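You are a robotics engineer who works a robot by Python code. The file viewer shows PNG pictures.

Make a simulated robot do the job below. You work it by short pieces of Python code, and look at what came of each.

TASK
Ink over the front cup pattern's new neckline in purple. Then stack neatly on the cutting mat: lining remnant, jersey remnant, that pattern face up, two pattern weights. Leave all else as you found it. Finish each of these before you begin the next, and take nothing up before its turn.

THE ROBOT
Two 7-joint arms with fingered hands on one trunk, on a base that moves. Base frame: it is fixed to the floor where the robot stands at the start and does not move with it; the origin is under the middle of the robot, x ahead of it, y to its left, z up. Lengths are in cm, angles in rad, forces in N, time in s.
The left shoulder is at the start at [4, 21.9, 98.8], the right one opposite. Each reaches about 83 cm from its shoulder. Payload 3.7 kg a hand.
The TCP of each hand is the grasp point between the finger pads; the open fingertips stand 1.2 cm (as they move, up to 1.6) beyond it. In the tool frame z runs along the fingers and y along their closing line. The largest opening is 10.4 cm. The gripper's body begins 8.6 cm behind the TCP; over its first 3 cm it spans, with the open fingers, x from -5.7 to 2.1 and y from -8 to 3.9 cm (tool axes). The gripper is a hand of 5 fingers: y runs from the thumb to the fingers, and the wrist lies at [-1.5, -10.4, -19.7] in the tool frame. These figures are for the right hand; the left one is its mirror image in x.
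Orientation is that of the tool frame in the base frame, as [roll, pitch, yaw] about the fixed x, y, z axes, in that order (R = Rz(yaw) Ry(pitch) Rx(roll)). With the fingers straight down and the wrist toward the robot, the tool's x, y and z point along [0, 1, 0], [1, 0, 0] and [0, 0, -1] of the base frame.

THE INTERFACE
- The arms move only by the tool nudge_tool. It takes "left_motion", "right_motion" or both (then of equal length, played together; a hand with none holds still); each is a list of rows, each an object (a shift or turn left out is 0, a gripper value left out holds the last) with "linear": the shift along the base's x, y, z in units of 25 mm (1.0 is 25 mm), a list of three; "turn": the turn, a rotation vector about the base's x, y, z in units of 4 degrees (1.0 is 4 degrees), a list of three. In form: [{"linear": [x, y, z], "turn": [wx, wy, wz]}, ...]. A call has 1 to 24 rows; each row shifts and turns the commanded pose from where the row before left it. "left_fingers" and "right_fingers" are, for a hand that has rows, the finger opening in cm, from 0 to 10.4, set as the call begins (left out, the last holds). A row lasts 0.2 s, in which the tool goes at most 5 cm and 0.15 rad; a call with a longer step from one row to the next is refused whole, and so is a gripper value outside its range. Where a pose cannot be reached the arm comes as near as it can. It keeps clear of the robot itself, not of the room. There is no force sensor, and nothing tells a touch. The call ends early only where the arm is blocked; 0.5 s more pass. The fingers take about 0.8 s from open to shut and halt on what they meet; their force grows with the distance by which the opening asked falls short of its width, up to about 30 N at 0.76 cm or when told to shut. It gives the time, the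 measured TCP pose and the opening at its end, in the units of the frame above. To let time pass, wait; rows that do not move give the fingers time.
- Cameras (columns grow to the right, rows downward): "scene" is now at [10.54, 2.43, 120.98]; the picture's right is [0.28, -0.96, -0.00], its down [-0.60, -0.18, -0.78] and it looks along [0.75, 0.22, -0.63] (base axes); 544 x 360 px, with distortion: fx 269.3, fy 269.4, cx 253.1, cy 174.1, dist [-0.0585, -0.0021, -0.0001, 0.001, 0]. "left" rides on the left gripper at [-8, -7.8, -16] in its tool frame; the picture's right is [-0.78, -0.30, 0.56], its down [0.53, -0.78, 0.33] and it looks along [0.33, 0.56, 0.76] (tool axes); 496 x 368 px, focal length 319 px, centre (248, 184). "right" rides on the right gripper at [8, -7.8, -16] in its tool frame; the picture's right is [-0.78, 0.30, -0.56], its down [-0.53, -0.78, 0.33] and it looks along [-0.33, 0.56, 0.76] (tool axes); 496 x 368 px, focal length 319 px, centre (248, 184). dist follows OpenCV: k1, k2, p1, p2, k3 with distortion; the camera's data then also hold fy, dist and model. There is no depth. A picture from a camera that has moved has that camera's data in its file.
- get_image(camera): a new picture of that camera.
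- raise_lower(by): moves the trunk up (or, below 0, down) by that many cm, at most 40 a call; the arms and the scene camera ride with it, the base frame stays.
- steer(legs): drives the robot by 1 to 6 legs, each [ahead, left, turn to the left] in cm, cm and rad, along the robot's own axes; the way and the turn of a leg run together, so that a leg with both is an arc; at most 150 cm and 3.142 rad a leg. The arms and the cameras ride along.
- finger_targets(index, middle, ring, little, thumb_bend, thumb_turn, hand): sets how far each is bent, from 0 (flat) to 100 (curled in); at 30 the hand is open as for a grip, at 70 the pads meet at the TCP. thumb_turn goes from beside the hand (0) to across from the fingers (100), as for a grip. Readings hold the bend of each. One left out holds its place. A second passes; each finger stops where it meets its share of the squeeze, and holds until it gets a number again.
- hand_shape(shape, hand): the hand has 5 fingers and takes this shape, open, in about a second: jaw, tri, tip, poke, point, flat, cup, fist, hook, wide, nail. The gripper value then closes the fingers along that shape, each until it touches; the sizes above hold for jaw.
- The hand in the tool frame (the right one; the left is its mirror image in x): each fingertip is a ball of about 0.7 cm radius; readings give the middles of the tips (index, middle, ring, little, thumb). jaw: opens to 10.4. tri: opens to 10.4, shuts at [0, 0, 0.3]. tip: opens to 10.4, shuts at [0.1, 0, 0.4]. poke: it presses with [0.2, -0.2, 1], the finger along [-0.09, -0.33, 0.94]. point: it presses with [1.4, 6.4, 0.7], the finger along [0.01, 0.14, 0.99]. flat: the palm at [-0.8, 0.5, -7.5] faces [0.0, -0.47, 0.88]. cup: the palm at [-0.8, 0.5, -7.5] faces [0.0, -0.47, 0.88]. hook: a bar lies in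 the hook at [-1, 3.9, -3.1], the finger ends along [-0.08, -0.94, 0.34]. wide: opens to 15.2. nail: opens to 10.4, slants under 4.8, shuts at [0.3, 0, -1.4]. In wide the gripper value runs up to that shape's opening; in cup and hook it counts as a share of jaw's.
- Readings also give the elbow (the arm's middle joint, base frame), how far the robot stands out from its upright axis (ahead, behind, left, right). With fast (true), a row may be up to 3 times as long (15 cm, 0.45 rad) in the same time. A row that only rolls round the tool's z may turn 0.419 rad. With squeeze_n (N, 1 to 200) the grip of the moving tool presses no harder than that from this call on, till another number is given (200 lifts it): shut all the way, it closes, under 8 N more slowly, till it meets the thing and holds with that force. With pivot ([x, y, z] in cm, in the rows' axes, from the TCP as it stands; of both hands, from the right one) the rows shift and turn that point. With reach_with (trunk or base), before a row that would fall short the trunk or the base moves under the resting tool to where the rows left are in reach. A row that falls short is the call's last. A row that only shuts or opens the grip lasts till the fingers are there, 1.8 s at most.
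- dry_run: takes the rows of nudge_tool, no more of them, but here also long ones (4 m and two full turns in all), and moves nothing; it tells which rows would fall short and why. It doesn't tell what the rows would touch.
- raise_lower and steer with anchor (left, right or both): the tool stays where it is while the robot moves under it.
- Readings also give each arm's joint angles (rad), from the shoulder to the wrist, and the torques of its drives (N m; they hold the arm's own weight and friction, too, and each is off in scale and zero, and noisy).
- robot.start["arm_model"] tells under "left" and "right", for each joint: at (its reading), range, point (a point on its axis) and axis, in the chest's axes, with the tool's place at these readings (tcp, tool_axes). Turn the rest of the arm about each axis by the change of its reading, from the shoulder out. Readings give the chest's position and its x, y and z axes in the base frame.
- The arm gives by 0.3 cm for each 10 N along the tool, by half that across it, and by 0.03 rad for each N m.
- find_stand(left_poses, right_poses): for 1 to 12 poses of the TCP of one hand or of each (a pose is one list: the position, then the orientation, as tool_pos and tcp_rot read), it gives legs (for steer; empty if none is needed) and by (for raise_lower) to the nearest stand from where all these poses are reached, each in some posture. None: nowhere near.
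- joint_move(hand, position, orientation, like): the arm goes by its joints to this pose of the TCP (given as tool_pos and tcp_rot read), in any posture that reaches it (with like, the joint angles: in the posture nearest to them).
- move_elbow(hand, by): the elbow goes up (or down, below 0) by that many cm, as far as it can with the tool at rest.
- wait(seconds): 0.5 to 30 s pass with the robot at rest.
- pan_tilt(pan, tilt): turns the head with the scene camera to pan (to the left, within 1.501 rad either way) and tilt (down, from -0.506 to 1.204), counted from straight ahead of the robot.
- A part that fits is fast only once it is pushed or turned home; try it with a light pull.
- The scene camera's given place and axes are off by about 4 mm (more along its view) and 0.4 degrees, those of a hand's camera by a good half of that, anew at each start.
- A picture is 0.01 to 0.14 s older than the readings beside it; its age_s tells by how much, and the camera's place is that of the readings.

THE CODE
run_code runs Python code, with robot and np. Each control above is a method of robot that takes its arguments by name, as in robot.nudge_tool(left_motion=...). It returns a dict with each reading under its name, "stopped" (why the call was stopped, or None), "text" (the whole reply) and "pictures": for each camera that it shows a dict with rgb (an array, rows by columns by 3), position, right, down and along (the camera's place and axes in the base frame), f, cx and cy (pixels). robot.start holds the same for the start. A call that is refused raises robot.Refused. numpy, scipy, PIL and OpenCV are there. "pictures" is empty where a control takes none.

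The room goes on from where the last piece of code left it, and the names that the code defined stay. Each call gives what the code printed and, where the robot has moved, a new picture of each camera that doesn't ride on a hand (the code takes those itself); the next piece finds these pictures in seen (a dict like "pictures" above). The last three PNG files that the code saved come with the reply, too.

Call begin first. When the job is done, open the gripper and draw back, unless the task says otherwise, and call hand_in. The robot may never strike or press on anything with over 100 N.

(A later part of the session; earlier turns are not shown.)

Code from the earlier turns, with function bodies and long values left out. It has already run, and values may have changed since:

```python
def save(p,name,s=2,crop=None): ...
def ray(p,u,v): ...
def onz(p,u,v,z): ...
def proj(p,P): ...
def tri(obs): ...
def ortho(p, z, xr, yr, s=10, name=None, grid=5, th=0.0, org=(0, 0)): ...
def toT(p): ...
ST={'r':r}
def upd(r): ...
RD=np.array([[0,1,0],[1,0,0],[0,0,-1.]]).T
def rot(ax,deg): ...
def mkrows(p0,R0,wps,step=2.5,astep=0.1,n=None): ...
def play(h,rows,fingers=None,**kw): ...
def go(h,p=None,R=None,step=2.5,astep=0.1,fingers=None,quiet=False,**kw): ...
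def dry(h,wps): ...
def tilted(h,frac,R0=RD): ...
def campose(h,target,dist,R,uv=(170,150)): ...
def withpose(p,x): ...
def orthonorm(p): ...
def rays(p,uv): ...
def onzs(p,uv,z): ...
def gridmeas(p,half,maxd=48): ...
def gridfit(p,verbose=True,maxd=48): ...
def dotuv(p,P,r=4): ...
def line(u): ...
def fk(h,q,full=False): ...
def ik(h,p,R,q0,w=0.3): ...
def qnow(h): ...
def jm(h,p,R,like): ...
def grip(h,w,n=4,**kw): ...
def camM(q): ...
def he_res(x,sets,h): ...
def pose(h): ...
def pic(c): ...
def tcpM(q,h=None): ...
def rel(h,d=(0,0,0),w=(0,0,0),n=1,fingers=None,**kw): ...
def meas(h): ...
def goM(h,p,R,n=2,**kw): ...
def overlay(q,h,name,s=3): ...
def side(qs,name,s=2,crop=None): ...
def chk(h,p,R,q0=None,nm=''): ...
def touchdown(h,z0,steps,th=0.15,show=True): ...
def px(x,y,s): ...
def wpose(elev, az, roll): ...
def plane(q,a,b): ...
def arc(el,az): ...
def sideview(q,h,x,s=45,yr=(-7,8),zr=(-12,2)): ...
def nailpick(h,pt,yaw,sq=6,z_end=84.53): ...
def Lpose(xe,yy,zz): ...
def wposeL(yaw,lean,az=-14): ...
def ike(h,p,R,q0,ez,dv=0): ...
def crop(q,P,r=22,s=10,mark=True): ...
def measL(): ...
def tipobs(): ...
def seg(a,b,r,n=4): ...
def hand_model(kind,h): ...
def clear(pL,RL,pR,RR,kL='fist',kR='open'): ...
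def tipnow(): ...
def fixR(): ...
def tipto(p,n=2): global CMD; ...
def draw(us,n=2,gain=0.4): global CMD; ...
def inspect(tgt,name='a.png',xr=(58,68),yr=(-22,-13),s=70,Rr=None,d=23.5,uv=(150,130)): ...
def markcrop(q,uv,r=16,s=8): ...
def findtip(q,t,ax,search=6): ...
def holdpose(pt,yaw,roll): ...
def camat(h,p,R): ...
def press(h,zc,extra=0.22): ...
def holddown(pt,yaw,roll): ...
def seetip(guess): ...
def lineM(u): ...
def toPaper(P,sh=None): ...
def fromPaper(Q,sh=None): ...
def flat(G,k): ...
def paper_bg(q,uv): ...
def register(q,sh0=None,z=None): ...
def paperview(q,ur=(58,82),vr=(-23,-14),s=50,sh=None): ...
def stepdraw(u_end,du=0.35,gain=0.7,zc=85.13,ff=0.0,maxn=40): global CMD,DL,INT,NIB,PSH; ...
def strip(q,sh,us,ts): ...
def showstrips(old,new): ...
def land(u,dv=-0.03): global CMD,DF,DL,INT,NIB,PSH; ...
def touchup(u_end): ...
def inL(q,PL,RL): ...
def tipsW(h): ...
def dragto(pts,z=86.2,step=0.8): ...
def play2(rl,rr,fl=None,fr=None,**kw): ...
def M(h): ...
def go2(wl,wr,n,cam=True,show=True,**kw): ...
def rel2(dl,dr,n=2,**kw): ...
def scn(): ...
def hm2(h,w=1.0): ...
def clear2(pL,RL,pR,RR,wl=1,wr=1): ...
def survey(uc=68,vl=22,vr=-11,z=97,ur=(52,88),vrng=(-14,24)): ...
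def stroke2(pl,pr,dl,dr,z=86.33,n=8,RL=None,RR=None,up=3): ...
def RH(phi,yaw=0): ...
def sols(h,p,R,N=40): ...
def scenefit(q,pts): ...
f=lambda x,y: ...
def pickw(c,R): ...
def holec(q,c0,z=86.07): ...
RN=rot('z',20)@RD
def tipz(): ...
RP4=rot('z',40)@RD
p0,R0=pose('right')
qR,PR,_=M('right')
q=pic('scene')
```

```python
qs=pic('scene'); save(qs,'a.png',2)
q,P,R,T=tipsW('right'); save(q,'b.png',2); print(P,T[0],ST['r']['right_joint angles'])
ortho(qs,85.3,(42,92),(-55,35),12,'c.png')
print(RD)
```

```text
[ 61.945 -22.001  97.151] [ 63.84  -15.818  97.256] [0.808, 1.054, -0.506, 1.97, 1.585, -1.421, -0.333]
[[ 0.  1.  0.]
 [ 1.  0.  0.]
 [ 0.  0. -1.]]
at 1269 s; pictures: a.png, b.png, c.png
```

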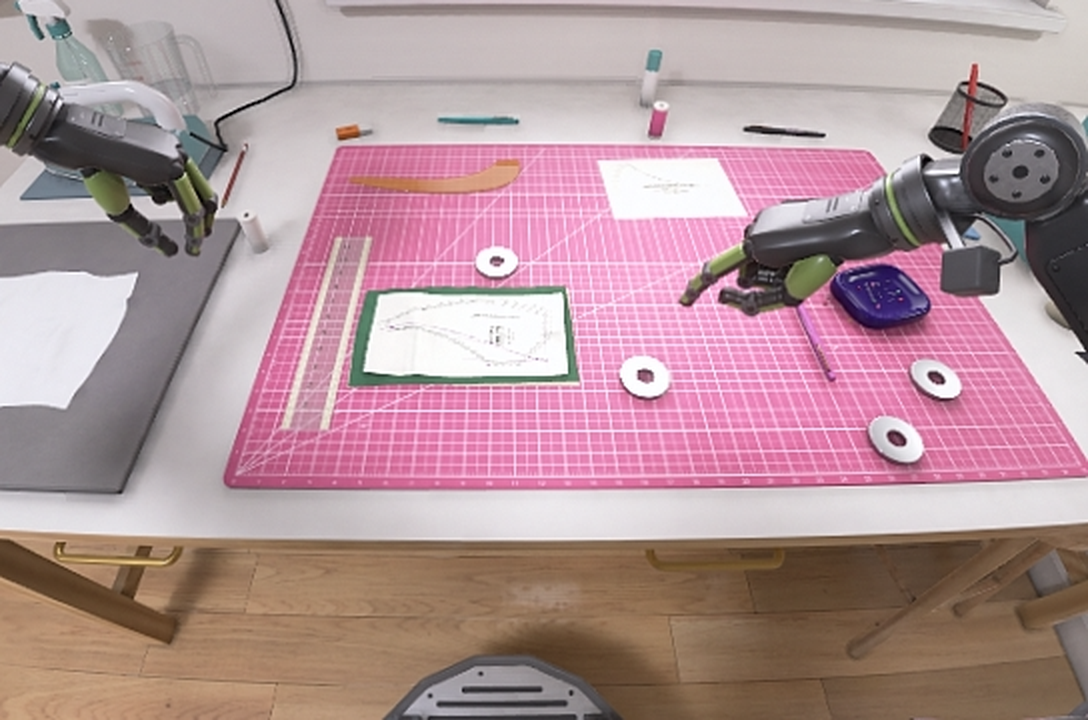

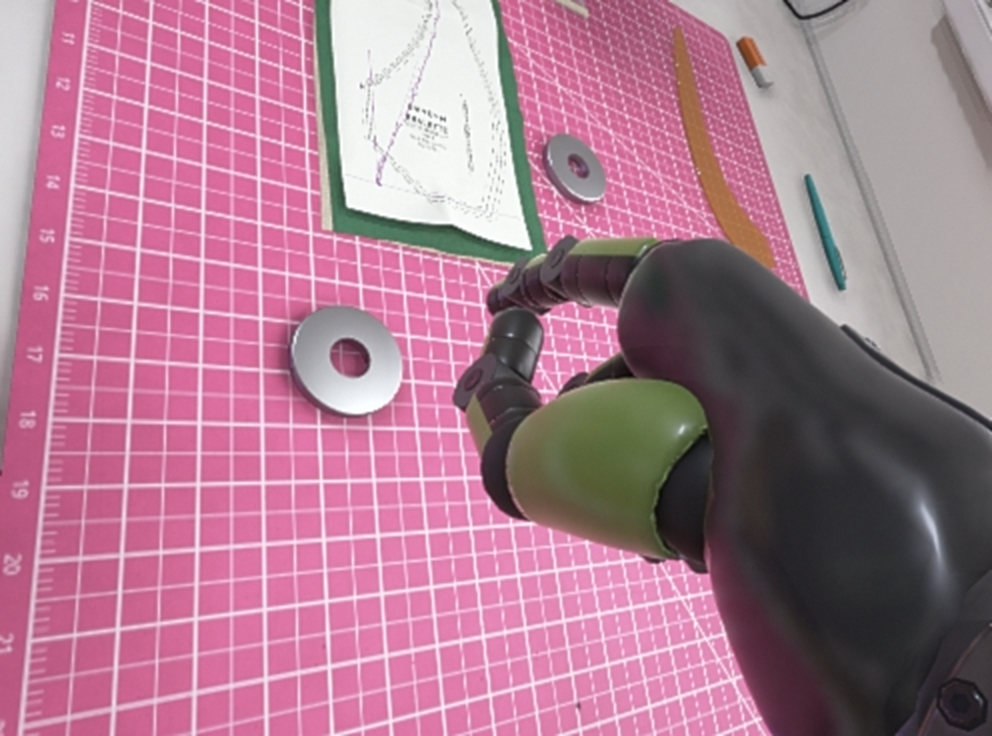

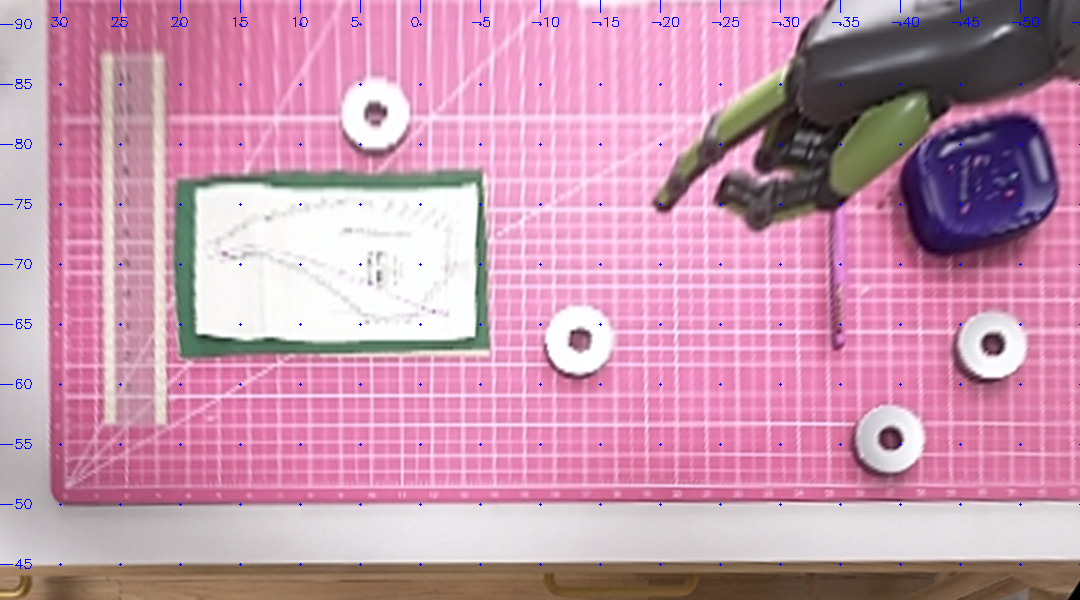

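```python
c,d=holec(q,(63.0,-13.9)); print('A',c,d); cA=c
tip=np.array(ST['r']['right_fingertips'][0]); print(np.array(ST['r']['right_fingertips']))
q0=qnow('right')
for (u,v,yaw) in [(63,-13.9,60),(56,-10,70),(49,0,80),(49,0,90),(49,-8,90)]:
    Rr=rot('z',yaw)@RD; q0=chk('right',np.array([u,v,86.2])-Rr@tip,Rr,q0,'drag %s'%((u,v,yaw),))
for (u,v,yaw) in [(49,0,90),(49,-8,90),(49,5,90),(69.7,11.3,90),(69.7,11.3,70),(69.8,0.4,90),(69.8,0.4,70)]:
    Rr=rot('z',yaw)@RD; q0=chk('right',np.array([u,v,86.2]),Rr,q0,'grip %s'%((u,v,yaw),))
print([ (j['range']) for j in robot.start['arm_model']['right']['joints']] if 'joints' in robot.start['arm_model']['right'] else robot.start['arm_model']['right'].keys())
```

```text
A [ 62.919 -13.918] 2.0343396511416607
[[ 1.46  6.3  -0.09]
 [-1.05 -0.72 -5.65]
 [-2.57 -0.99 -6.16]
 [-3.71 -1.05 -6.46]
 [ 1.83  3.08 -2.67]]
drag (63, -13.9, 60) right [ 0.55  1.03 -0.59  1.98  1.41 -1.17 -0.4 ] 0.0 elbow [ 33.2 -46.5 100.7]
drag (56, -10, 70) right [ 0.5   1.06 -0.61  2.16  1.42 -1.17 -0.42] 0.0 elbow [ 32.  -47.1 100.9]
drag (49, 0, 80) right [ 0.57  0.81 -0.79  2.34  1.21 -1.31 -0.22] 0.0 elbow [ 36.3 -41.9  96.1]
drag (49, 0, 90) right [ 0.63  0.77 -0.8   2.23  1.34 -1.35 -0.44] 0.0 elbow [ 37.9 -41.   96.2]
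drag (49, -8, 90) right [ 0.51  1.03 -0.65  2.22  1.55 -1.28 -0.68] 0.0 elbow [ 32.6 -46.5 100.2]
grip (49, 0, 90) right [ 0.67  0.57 -0.89  2.23  1.18 -1.42 -0.27] 0.01 elbow [ 40.8 -35.6  93.6]
grip (49, -8, 90) right [ 0.57  0.84 -0.74  2.29  1.37 -1.35 -0.46] 0.0 elbow [ 36.  -42.5  96.5]
grip (49, 5, 90) right [ 0.7   0.4  -0.97  2.16  1.08 -1.46 -0.2 ] 0.0 elbow [ 42.9 -30.7  92.5]
grip (69.7, 11.3, 90) right [ 1.03  0.03 -0.89  1.16  1.22 -1.37 -0.73] 0.01 elbow [ 50.5 -19.3  99.2]
grip (69.7, 11.3, 70) right [ 0.95  0.07 -0.88  1.36  0.96 -1.31 -0.3 ] 0.01 elbow [ 49.2 -20.5  97. ]
grip (69.8, 0.4, 90) right [ 0.94  0.27 -0.76  1.35  1.28 -1.48 -0.82] 0.0 elbow [ 48.5 -26.9  97.4]
grip (69.8, 0.4, 70) right [ 0.85  0.3  -0.73  1.54  1.06 -1.4  -0.43] 0.0 elbow [ 46.7 -28.   95.3]
dict_keys(['at', 'range', 'point', 'axis', 'slides', 'tcp', 'tool_axes'])
at 1269 s; pictures: none, as the robot has not moved
```

```python
print(robot.start['arm_model']['right']['range'])
Rr=rot('z',60)@RD
q=goM('right',np.array([cA[0],cA[1],88.5])-Rr@tip,Rr,step=2.0)
q,P,R,T=tipsW('right'); print(T[0]); c,d=holec(q,cA); print(c,d); save(q,'a.png',2)
```

```text
[[-1.15192, 2.96706], [-0.40143, 2.56563], [-2.56563, 2.56563], [0.03491, 2.51327], [-2.86234, 2.86234], [-2.00713, 2.00713], [-3.00197, 3.00197]]
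M [ 61.076 -20.006  88.198] err [ 0.043  0.099 -0.212] rot [ 0.008 -0.103 -0.068]
[ 62.969 -13.822  88.293]
[ 62.968 -13.799] 6.297528510408734
at 1270 s; pictures: scene, a.png
```

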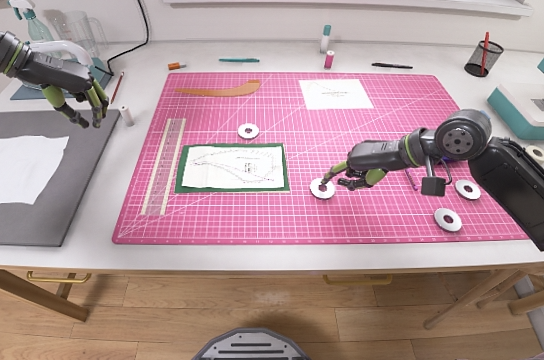

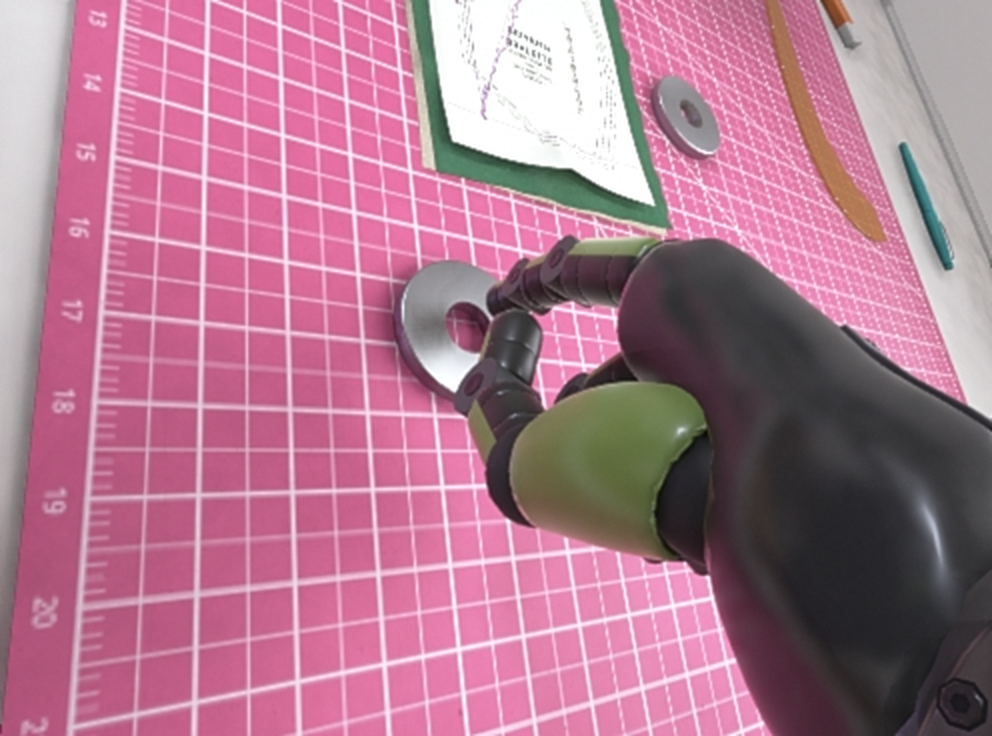

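```python
q=dragto([(cA[0],cA[1],60)],z=86.22,step=0.6)
q=dragto([(57,-11.5,70),(53.5,-7,85)],z=86.22,step=0.8)
save(q,'a.png',2)
```

```text
[ 62.954 -14.172  86.283] [0.55, 1.038, -0.579, 1.986, 1.412, -1.178, -0.403]
[53.691 -7.256 86.3  ] [0.604, 0.932, -0.679, 2.11, 1.503, -1.321, -0.609]
at 1275 s; pictures: scene, a.png
```

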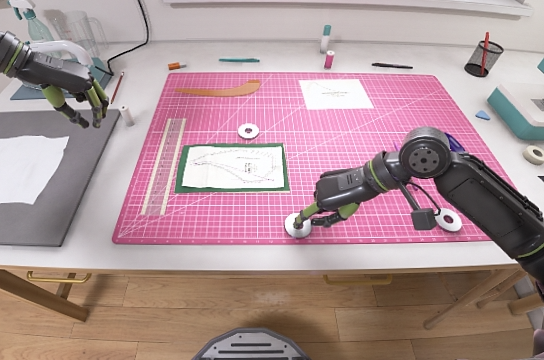

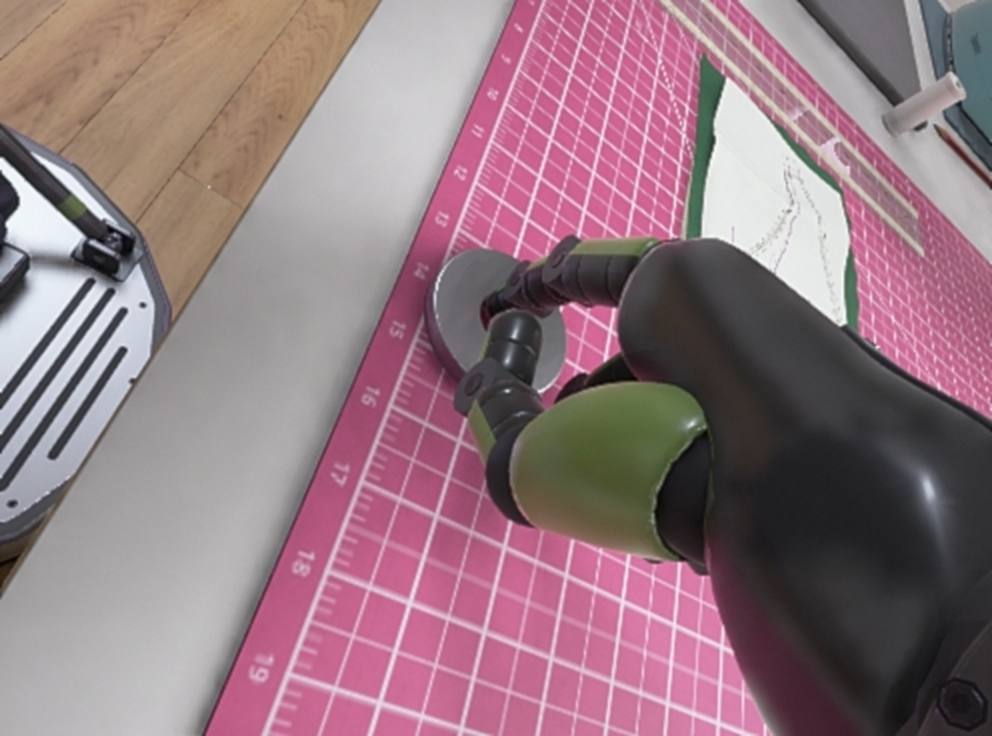

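```python
q=dragto([(49.8,-7,88)],z=86.2,step=0.5)
q=dragto([(48.55,-7,88)],z=86.14,step=0.3)
rel('right',(0.15,0,0.6),n=2); rel('right',(0,0,3),n=3); rel('right',(3,0,2),n=3)
q,P,R,T=tipsW('right'); save(q,'a.png',2); print(P,T[0])
ortho(q,85.95,(43,55),(-13,-1),50,'b.png',grid=1)
```

```text
[49.706 -6.717 86.21 ] [0.538, 0.99, -0.67, 2.229, 1.499, -1.285, -0.602]
[48.504 -7.036 86.154] [0.513, 1.019, -0.661, 2.262, 1.508, -1.271, -0.592]
[ 52.778 -13.305  91.584] [51.546 -7.043 91.653]
at 1281 s; pictures: scene, a.png, b.png
```

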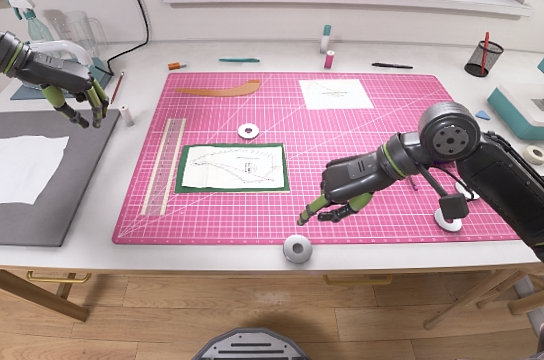

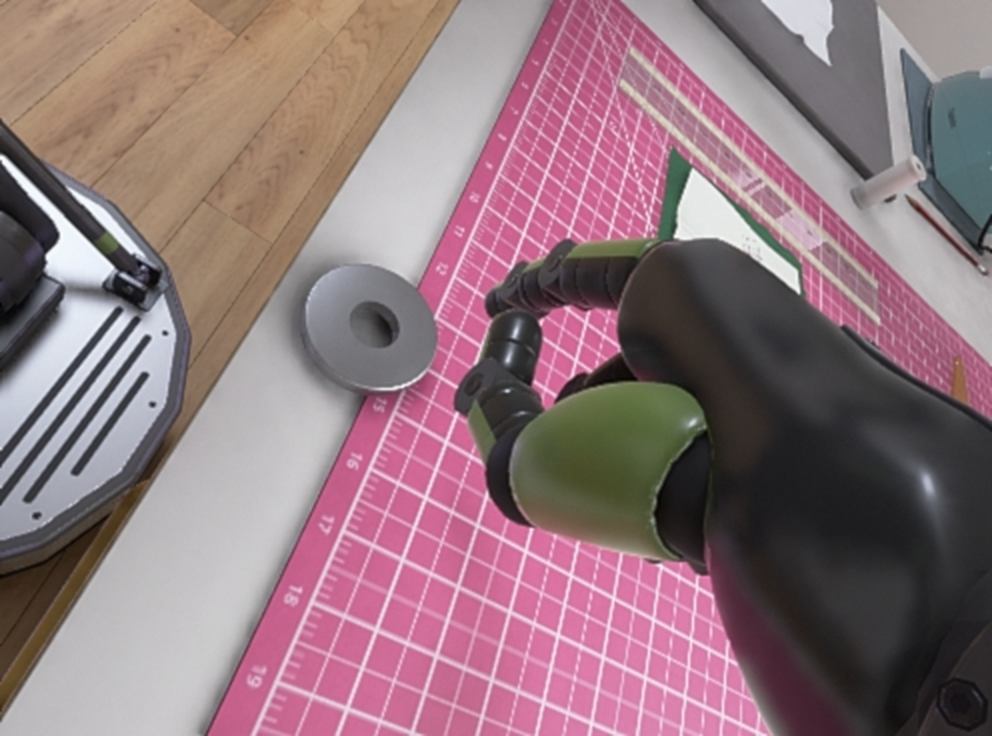

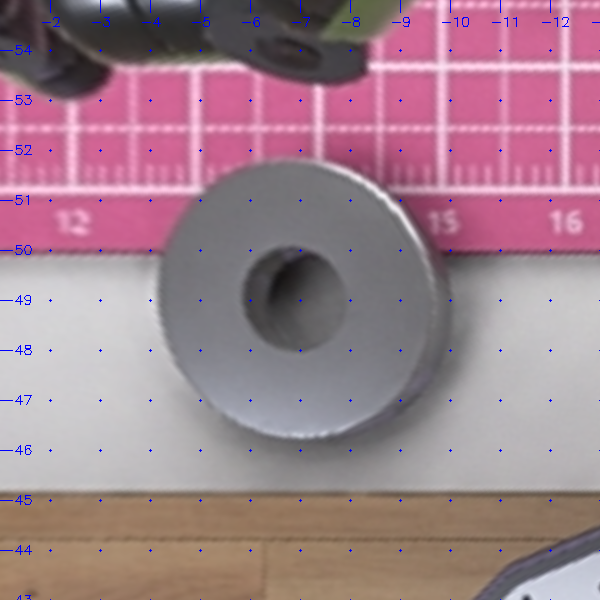

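```python
cA=np.array([49.02,-6.88])
go('right',[49.0,-8,93],rot('z',90)@RD)
upd(robot.hand_shape(shape='tri',hand='right'))
for w in [7.0,5.5,5.0,6.6]:
    r=grip('right',w,4); print(w,r['right_grip_width'],np.array(r['right_fingertips']).tolist())
q,P,R,T=tipsW('right'); save(q,'a.png',2); print(P,T)
```

```text
right at [48.95  -7.957 92.93 ] err [-0.05   0.043 -0.07 ] ang 0.45 w 0.0
7.0 6.95 [[0.94, 4.23, 0.46], [-0.86, 4.2, 0.37], [-2.52, -0.65, -5.58], [-3.7, -0.85, -6.27], [-0.05, -4.18, 0.36]]
5.5 5.44 [[0.9, 3.42, 0.39], [-0.84, 3.38, 0.42], [-2.51, -0.69, -5.53], [-3.62, -0.79, -6.2], [0.03, -3.63, 0.25]]
5.0 4.91 [[0.88, 3.2, 0.35], [-0.91, 3.25, 0.44], [-2.51, -0.69, -5.53], [-3.65, -0.8, -6.25], [0.05, -3.33, 0.29]]
6.6 6.43 [[0.89, 3.98, 0.38], [-0.9, 4.0, 0.39], [-2.51, -0.69, -5.53], [-3.65, -0.8, -6.25], [0.02, -4.13, 0.31]]
[48.9   -8.148 92.866] [[ 48.033  -4.164  92.479]
 [ 49.823  -4.154  92.471]
 [ 51.401  -8.844  98.399]
 [ 52.54   -8.96   99.121]
 [ 48.857 -12.279  92.562]]
at 1289 s; pictures: scene, a.png
```

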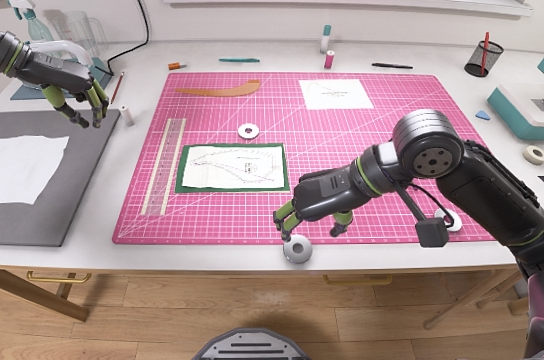

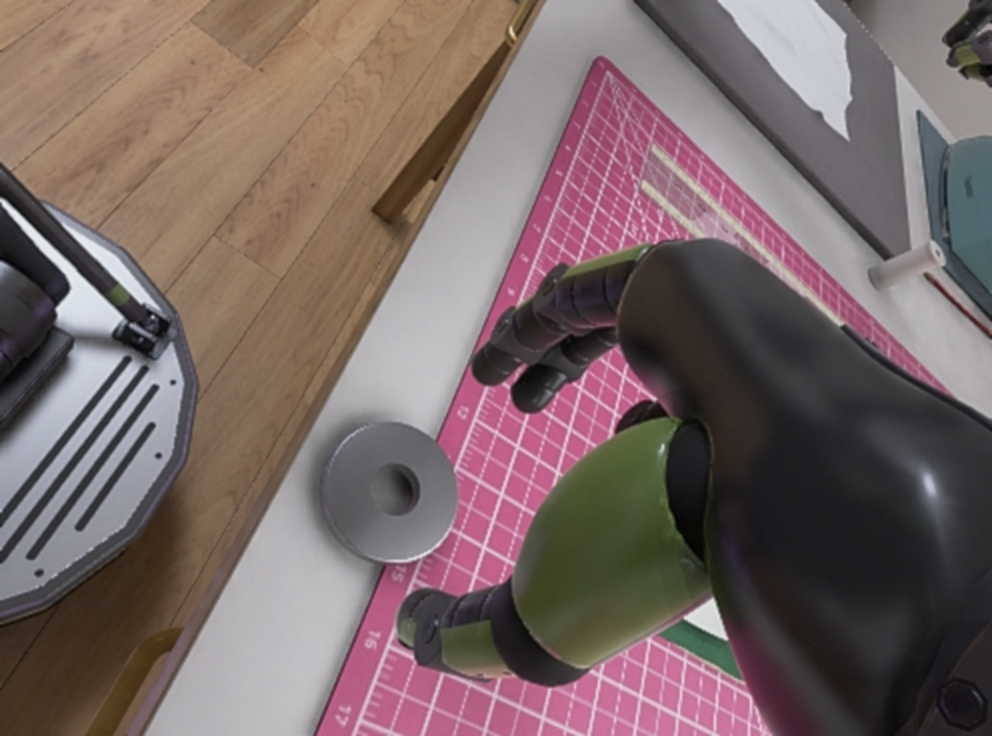

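```python
RG=rot('z',96)@RD
q=goM('right',[48.8,-6.83,88.2],RG,step=1.5)
q=goM('right',[48.8,-6.83,86.7],RG,step=0.6)
q,P,R,T=tipsW('right'); save(q,'a.png',2); print(P,T[[0,1,4]])
print(pose('right')[0])
```

```text
M [48.836 -6.834 88.244] err [ 0.036 -0.004  0.044] rot [ 0.101 -0.194  0.101]
M [48.748 -6.776 86.724] err [-0.052  0.054  0.024] rot [ 0.085 -0.149  0.051]
[48.75  -6.776 86.722] [[ 47.446  -2.912  86.344]
 [ 49.224  -2.703  86.339]
 [ 49.166 -10.885  86.406]]
[48.88  -6.653 86.75 ]
at 1291 s; pictures: scene, a.png
```

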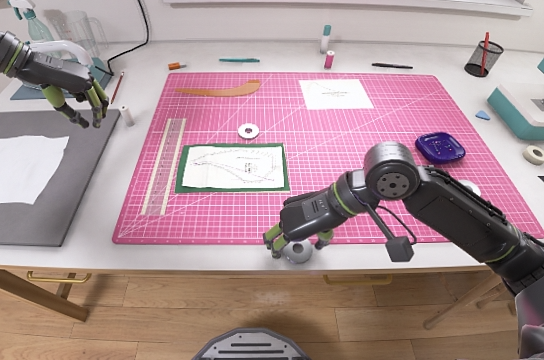

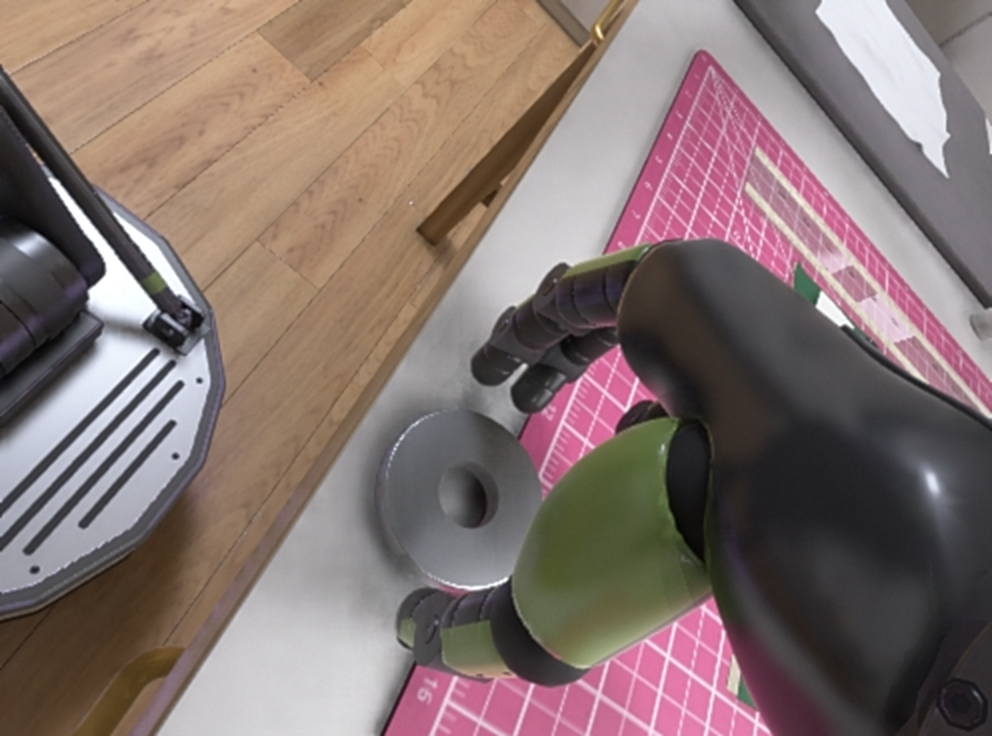

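```python
rel('right',(0.05,-0.05,-0.58),n=3)
q,P,R,T=tipsW('right'); print(P,T[[0,1,4]],np.array(ST['r']['right_fingertips'])[[0,1,4]])
r=grip('right',5.8,4); print(r['right_grip_width'],np.array(r['right_fingertips'])[[0,1,4]])
q,P,R,T=tipsW('right'); save(q,'a.png',2); print(P,T[[0,1,4]])
```

```text
[48.803 -6.772 86.148] [[ 47.501  -2.907  85.769]
 [ 49.279  -2.699  85.765]
 [ 49.217 -10.881  85.834]] [[ 0.89  3.98  0.38]
 [-0.9   4.    0.39]
 [ 0.02 -4.13  0.31]]
5.75 [[ 0.85  3.54  0.34]
 [-0.9   3.61  0.47]
 [ 0.02 -3.74  0.32]]
[48.802 -6.78  86.183] [[ 47.588  -3.348  85.844]
 [ 49.321  -3.095  85.719]
 [ 49.175 -10.501  85.859]]
at 1294 s; pictures: scene, a.png
```

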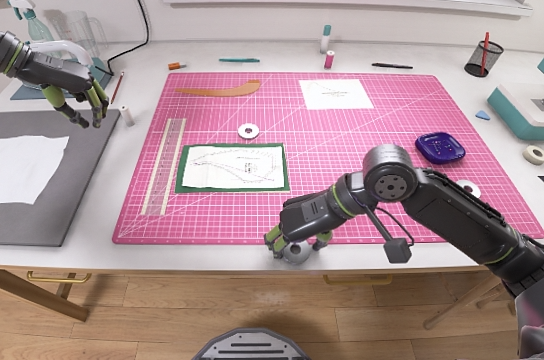

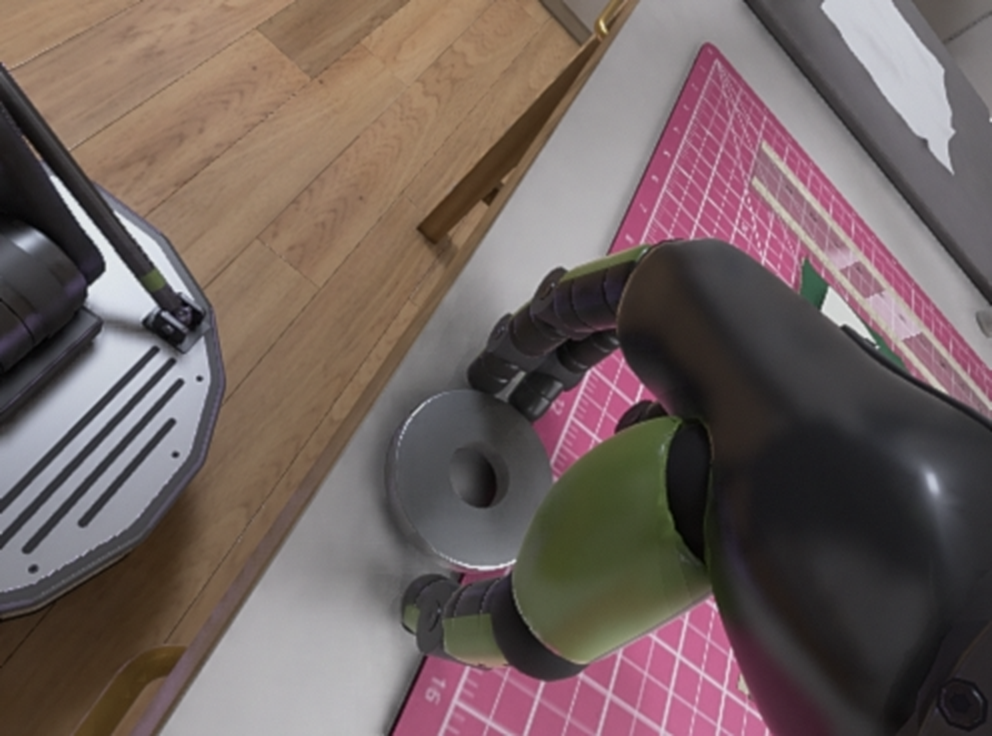

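```python
rel('right',(0,0,-0.1),n=1)
q,P,R,T=tipsW('right'); print(P,T[[0,1,4]])
r=grip('right',4.5,8,squeeze_n=7); print(r['right_grip_width'],np.array(r['right_fingertips'])[[0,1,4]])
q,P,R,T=tipsW('right'); save(q,'a.png',2); print(P,T[[0,1,4]])
```

```text
[48.862 -6.734 86.131] [[ 47.647  -3.302  85.796]
 [ 49.434  -3.174  85.712]
 [ 49.234 -10.455  85.802]]
4.76 [[ 0.8   3.14  0.44]
 [-0.88  3.11  0.45]
 [ 0.01 -3.22  0.33]]
[48.849 -6.746 86.121] [[47.724 -3.708 85.678]
 [49.397 -3.56  85.673]
 [49.179 -9.949 85.791]]
at 1296 s; pictures: scene, a.png
```

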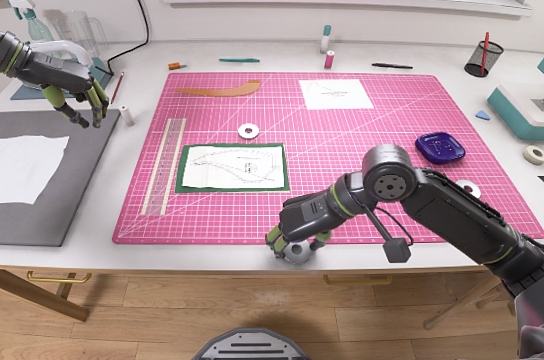

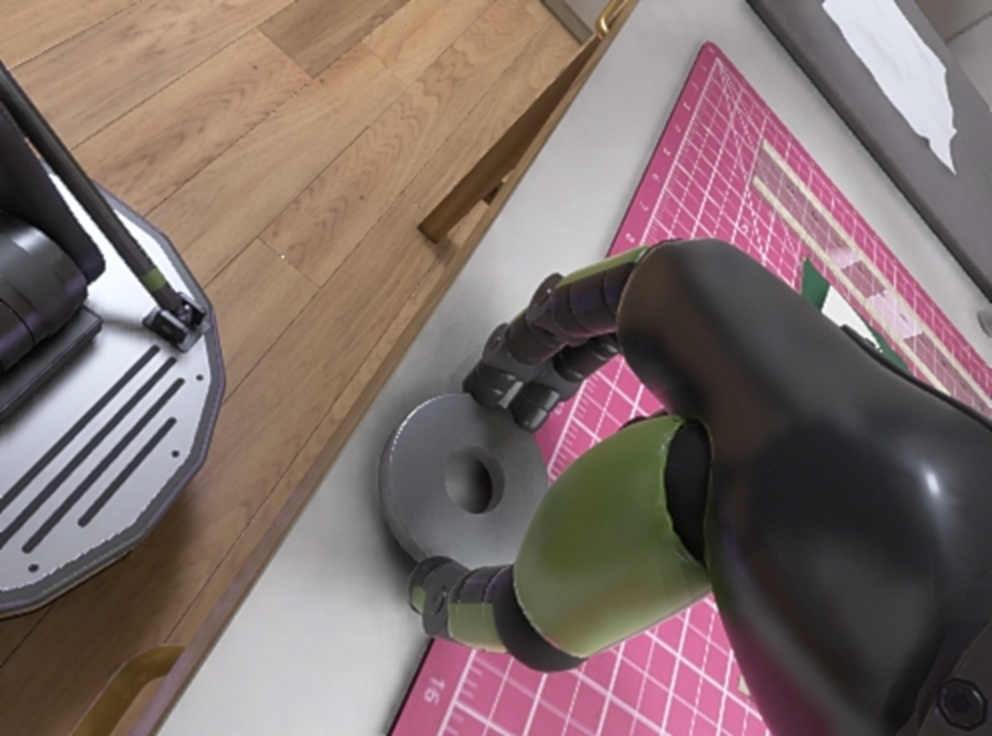

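```python
save(q,'a.png',7,crop=(175,160,305,330))
qs=pic('scene'); save(qs,'b.png',10,crop=(255,205,345,275))
```

```text
at 1296 s; pictures: a.png, b.png
```

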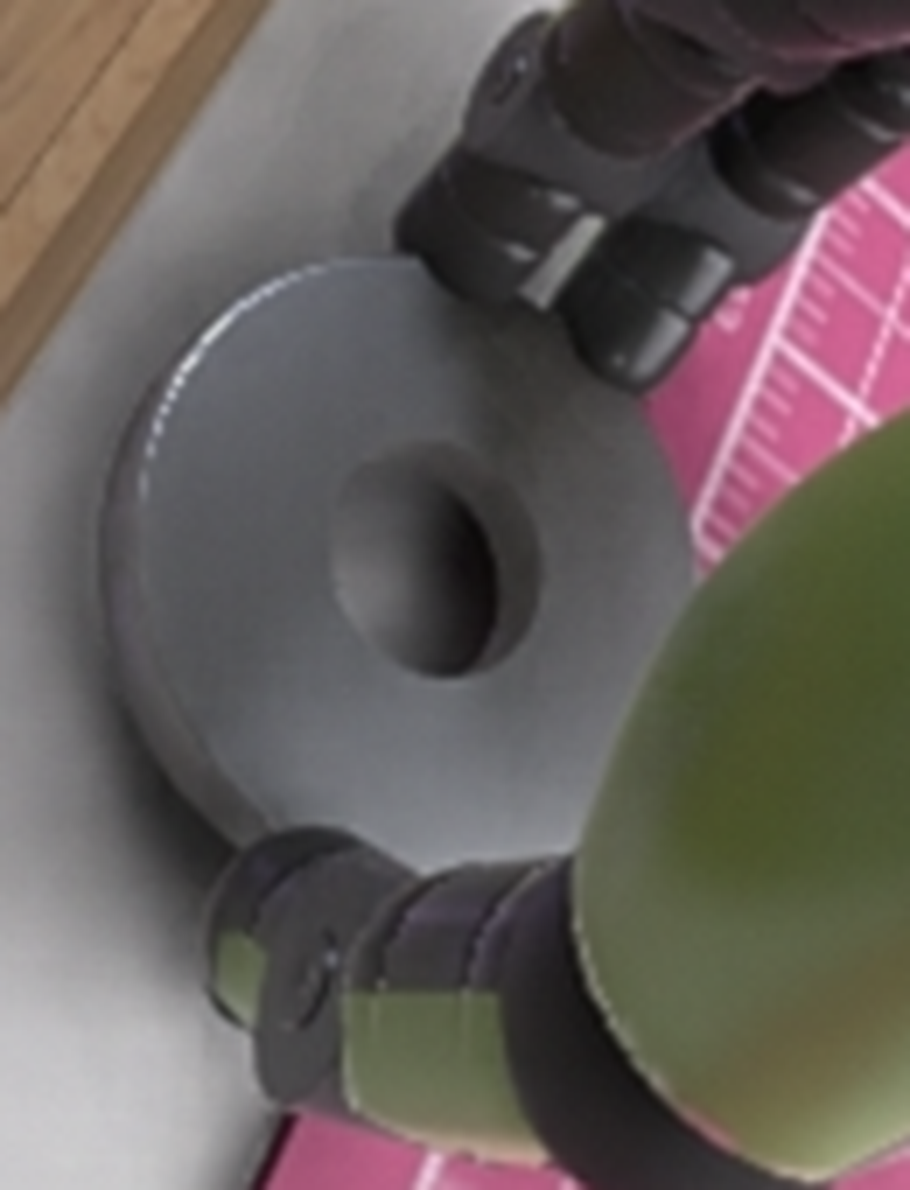

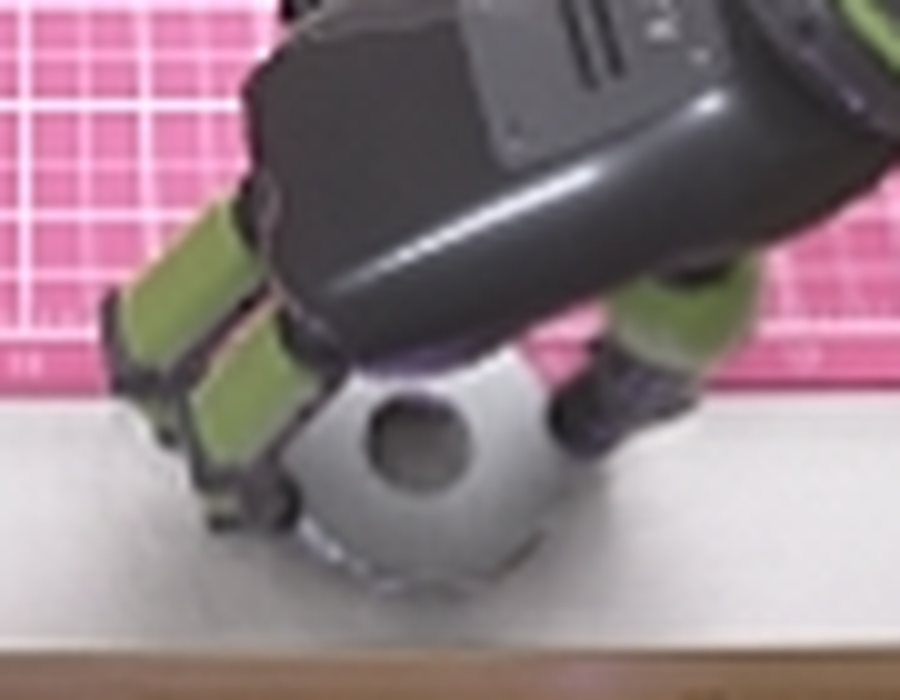

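```python
q0=q
r=rel('right',(0,0,0.8),n=4); print(r['right_grip_width'],np.array(r['right_fingertips'])[[0,1,4]])
q,P,R,T=tipsW('right'); side([q0,q],'a.png',4,crop=(175,160,305,330)); print(P)
qs=pic('scene'); save(qs,'b.png',8,crop=(255,205,345,275))
```

```text
4.73 [[ 0.8   3.14  0.44]
 [-0.88  3.11  0.45]
 [ 0.01 -3.22  0.33]]
[48.826 -6.785 86.783]
at 1298 s; pictures: scene, a.png, b.png
```

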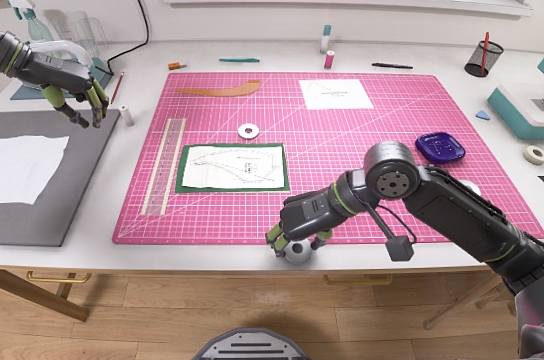

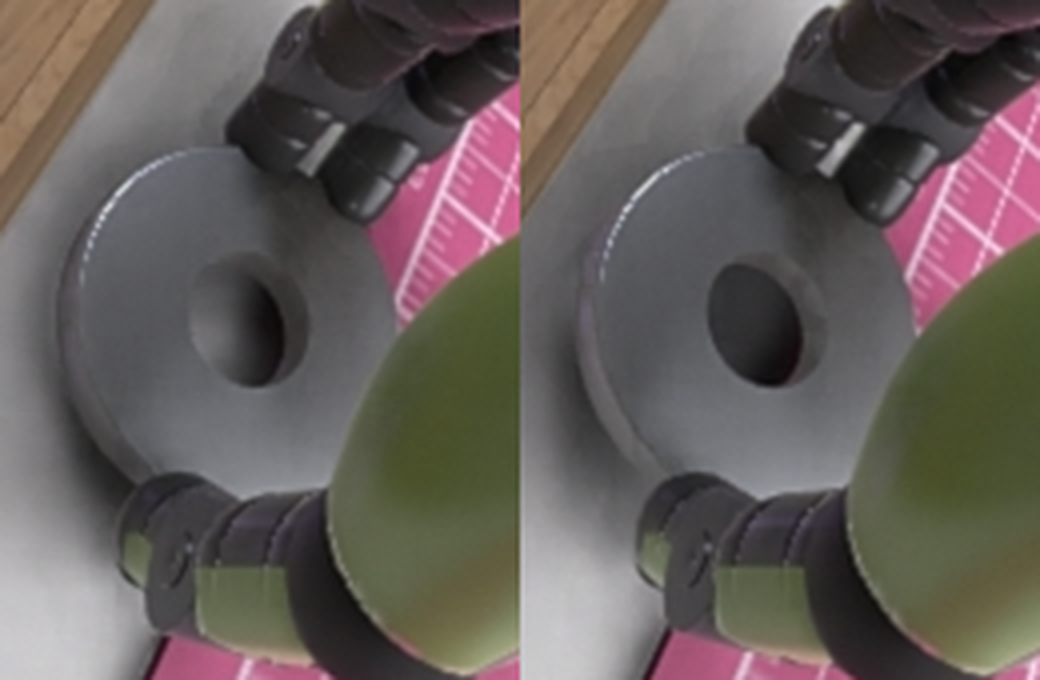

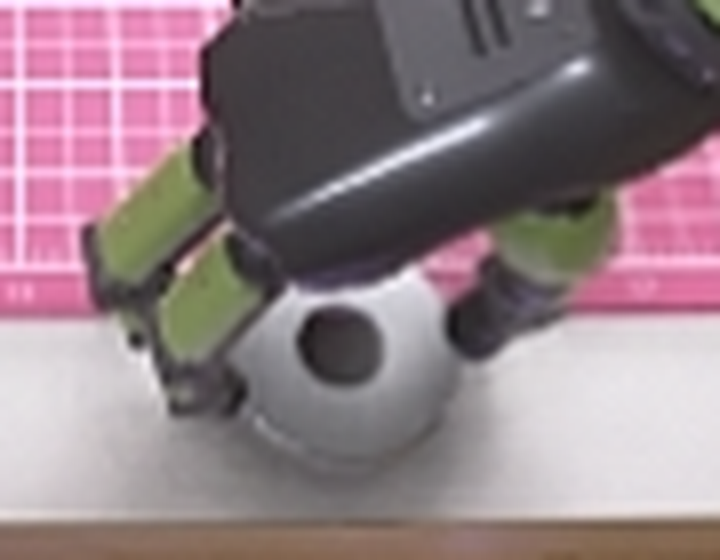

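```python
rel('right',(0,0,0.7),n=3)
r=go('right',[52,-5.5,87.55],RG,step=0.5)
q1=pic('right'); print(np.array(r['right_fingertips'])[[0,1,4]])
r=go('right',[57,3,87.7],rot('z',88)@RD,step=0.7,astep=0.03); print(np.array(r['right_fingertips'])[[0,1,4]],r['right_joint angles'],r['right_elbow'] if 'right_elbow' in r else list(r.keys()))
q,P,R,T=tipsW('right'); side([q0,q1,q],'a.png',3,crop=(175,160,305,330)); print(P); save(q,'b.png',2)
```

```text
right at [51.892 -5.443 87.54 ] err [-0.108  0.057 -0.01 ] ang 0.21 w 4.63
[[ 0.87  3.09  0.42]
 [-0.88  3.11  0.45]
 [-0.17 -3.22  0.35]]
right at [56.998  3.03  87.67 ] err [-0.002  0.03  -0.03 ] ang 0.65 w 4.74
[[ 0.87  3.09  0.42]
 [-0.88  3.11  0.45]
 [ 0.11 -3.13  0.32]] [0.857, 0.435, -0.93, 1.934, 1.243, -1.41, -0.333] [52.89, -17.37, 96.16]
[56.967  2.976 87.593]
at 1304 s; pictures: scene, a.png, b.png
```

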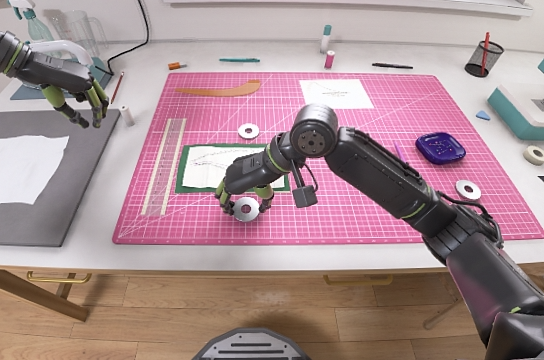

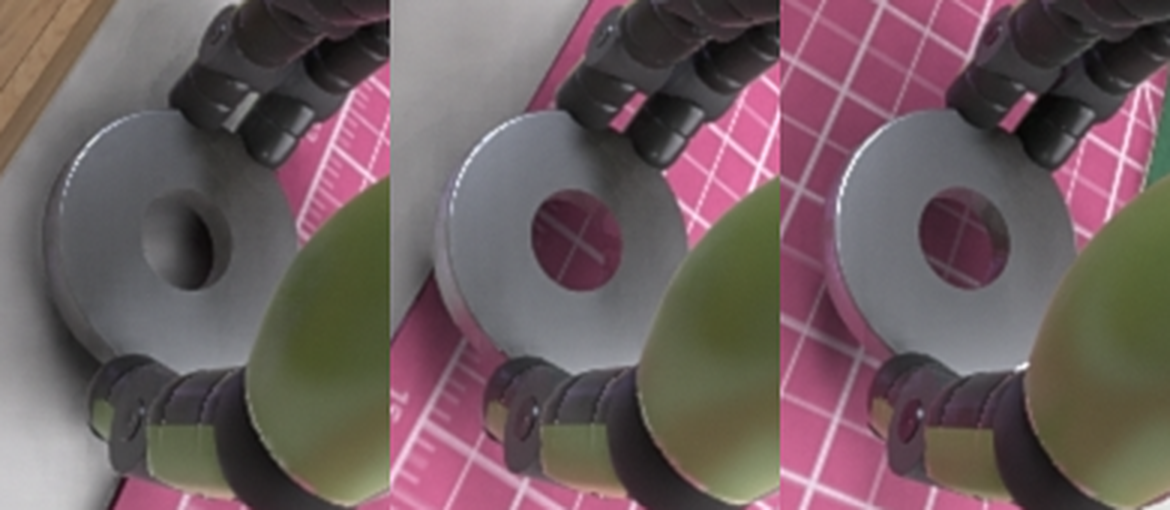

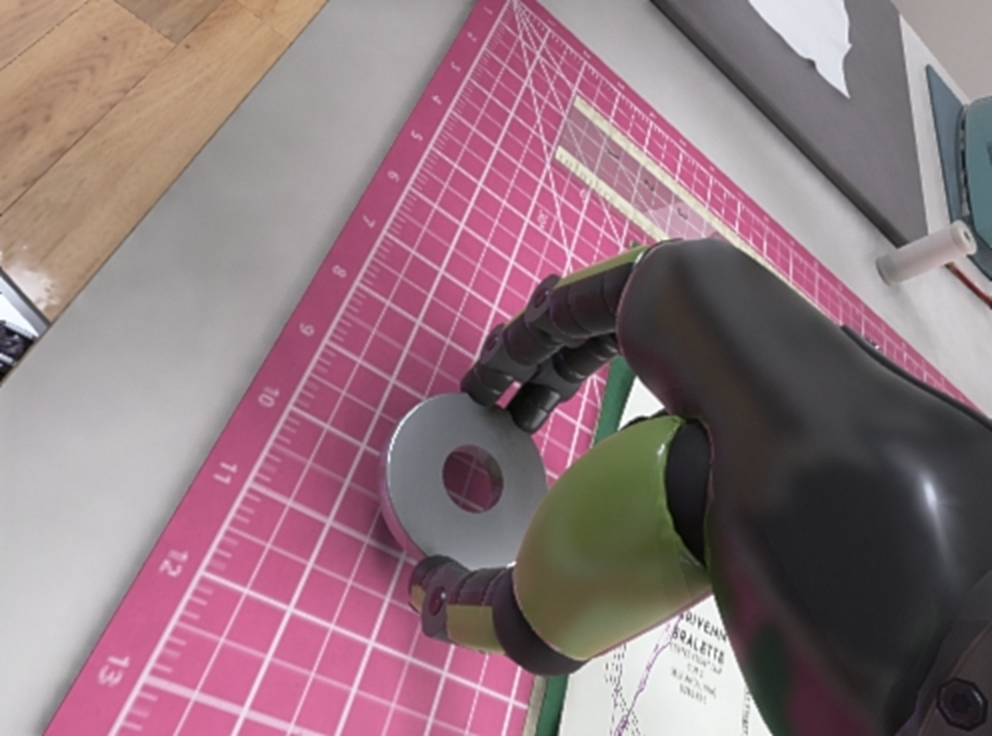

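```python
RG=rot('z',80)@RD
go('right',[58.5,5,88.2],rot('z',86)@RD,step=0.6,astep=0.03)
r=go('right',[69.65,11.2,88.2],RG,step=0.7,astep=0.03); print(np.array(r['right_fingertips'])[[0,1,4]],r['right_joint angles'],r['right_elbow'])
q,P,R,T=tipsW('right'); print(P,T[[0,1,4]]); save(q,'a.png',2)
ortho(q,P[2]-0.15,(62,78),(3,20),40,'b.png',grid=1)
```

```text
right at [58.652  4.969 88.19 ] err [ 0.152 -0.031 -0.01 ] ang 0.4 w 4.74
right at [69.626 11.284 88.22 ] err [-0.024  0.084  0.02 ] ang 0.63 w 4.73
[[ 0.86  3.02  0.41]
 [-0.9   2.99  0.41]
 [ 0.   -3.25  0.3 ]] [1.054, 0.099, -0.948, 1.307, 1.183, -1.314, -0.468] [54.77, -5.63, 99.67]
[69.47  11.195 88.112] [[69.121 14.318 87.724]
 [70.852 13.997 87.718]
 [68.93   7.992 87.792]]
at 1310 s; pictures: scene, a.png, b.png
```

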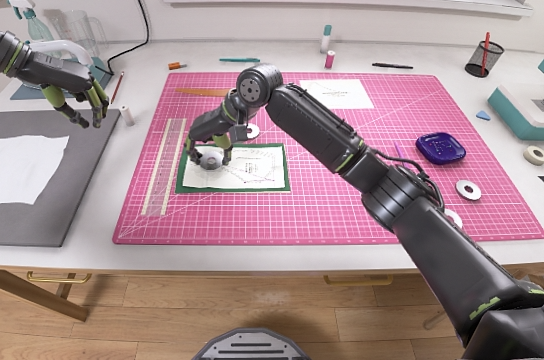

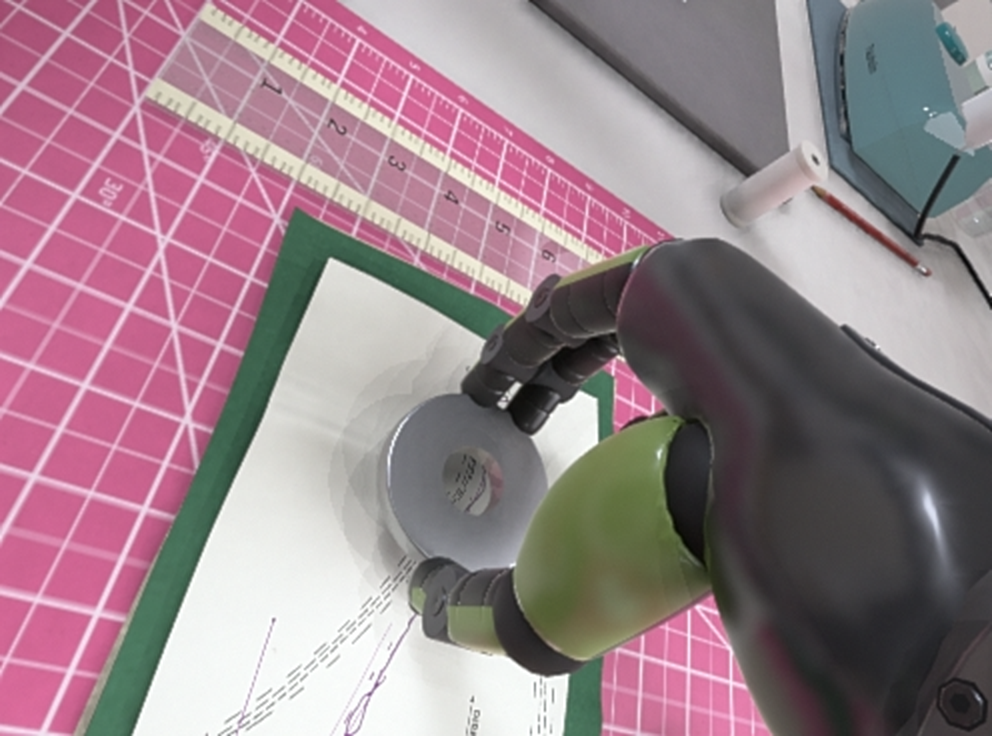

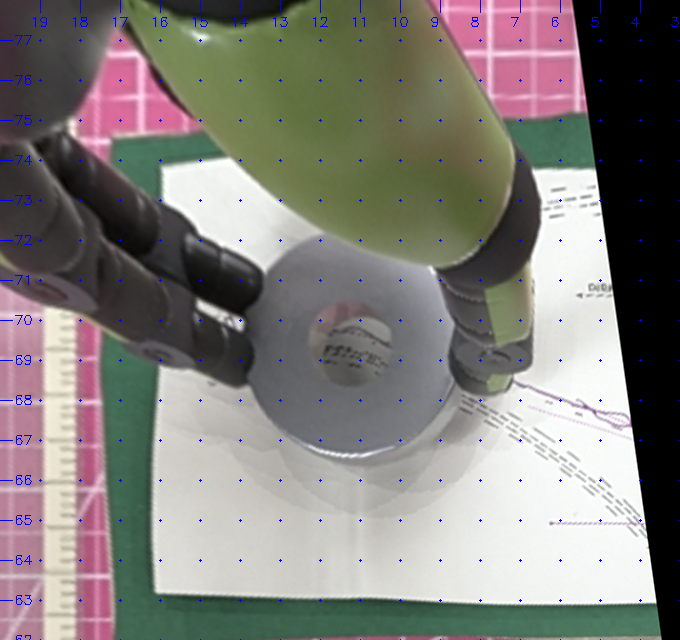

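```python
q=goM('right',[69.68,11.3,87.1],RG,step=0.4)
q,P,R,T=tipsW('right')
r=rel('right',(69.68-P[0],11.3-P[1],86.62-P[2]),n=3)
q1=q
q,P,R,T=tipsW('right'); print(P,T[[0,1,4]],r['right_grip_width'],np.array(r['right_fingertips'])[[0,1,4]]); save(q,'a.png',2)
side([q1,q],'b.png',4,crop=(175,160,305,330))
```

```text
M [69.739 11.209 87.063] err [ 0.059 -0.091 -0.037] rot [-0.204  0.109 -0.066]
[69.666 11.34  86.684] [[69.346 14.462 86.267]
 [71.074 14.125 86.264]
 [69.098  8.139 86.392]] 4.73 [[ 0.86  3.02  0.41]
 [-0.9   2.99  0.41]
 [ 0.   -3.25  0.3 ]]
at 1312 s; pictures: scene, a.png, b.png
```

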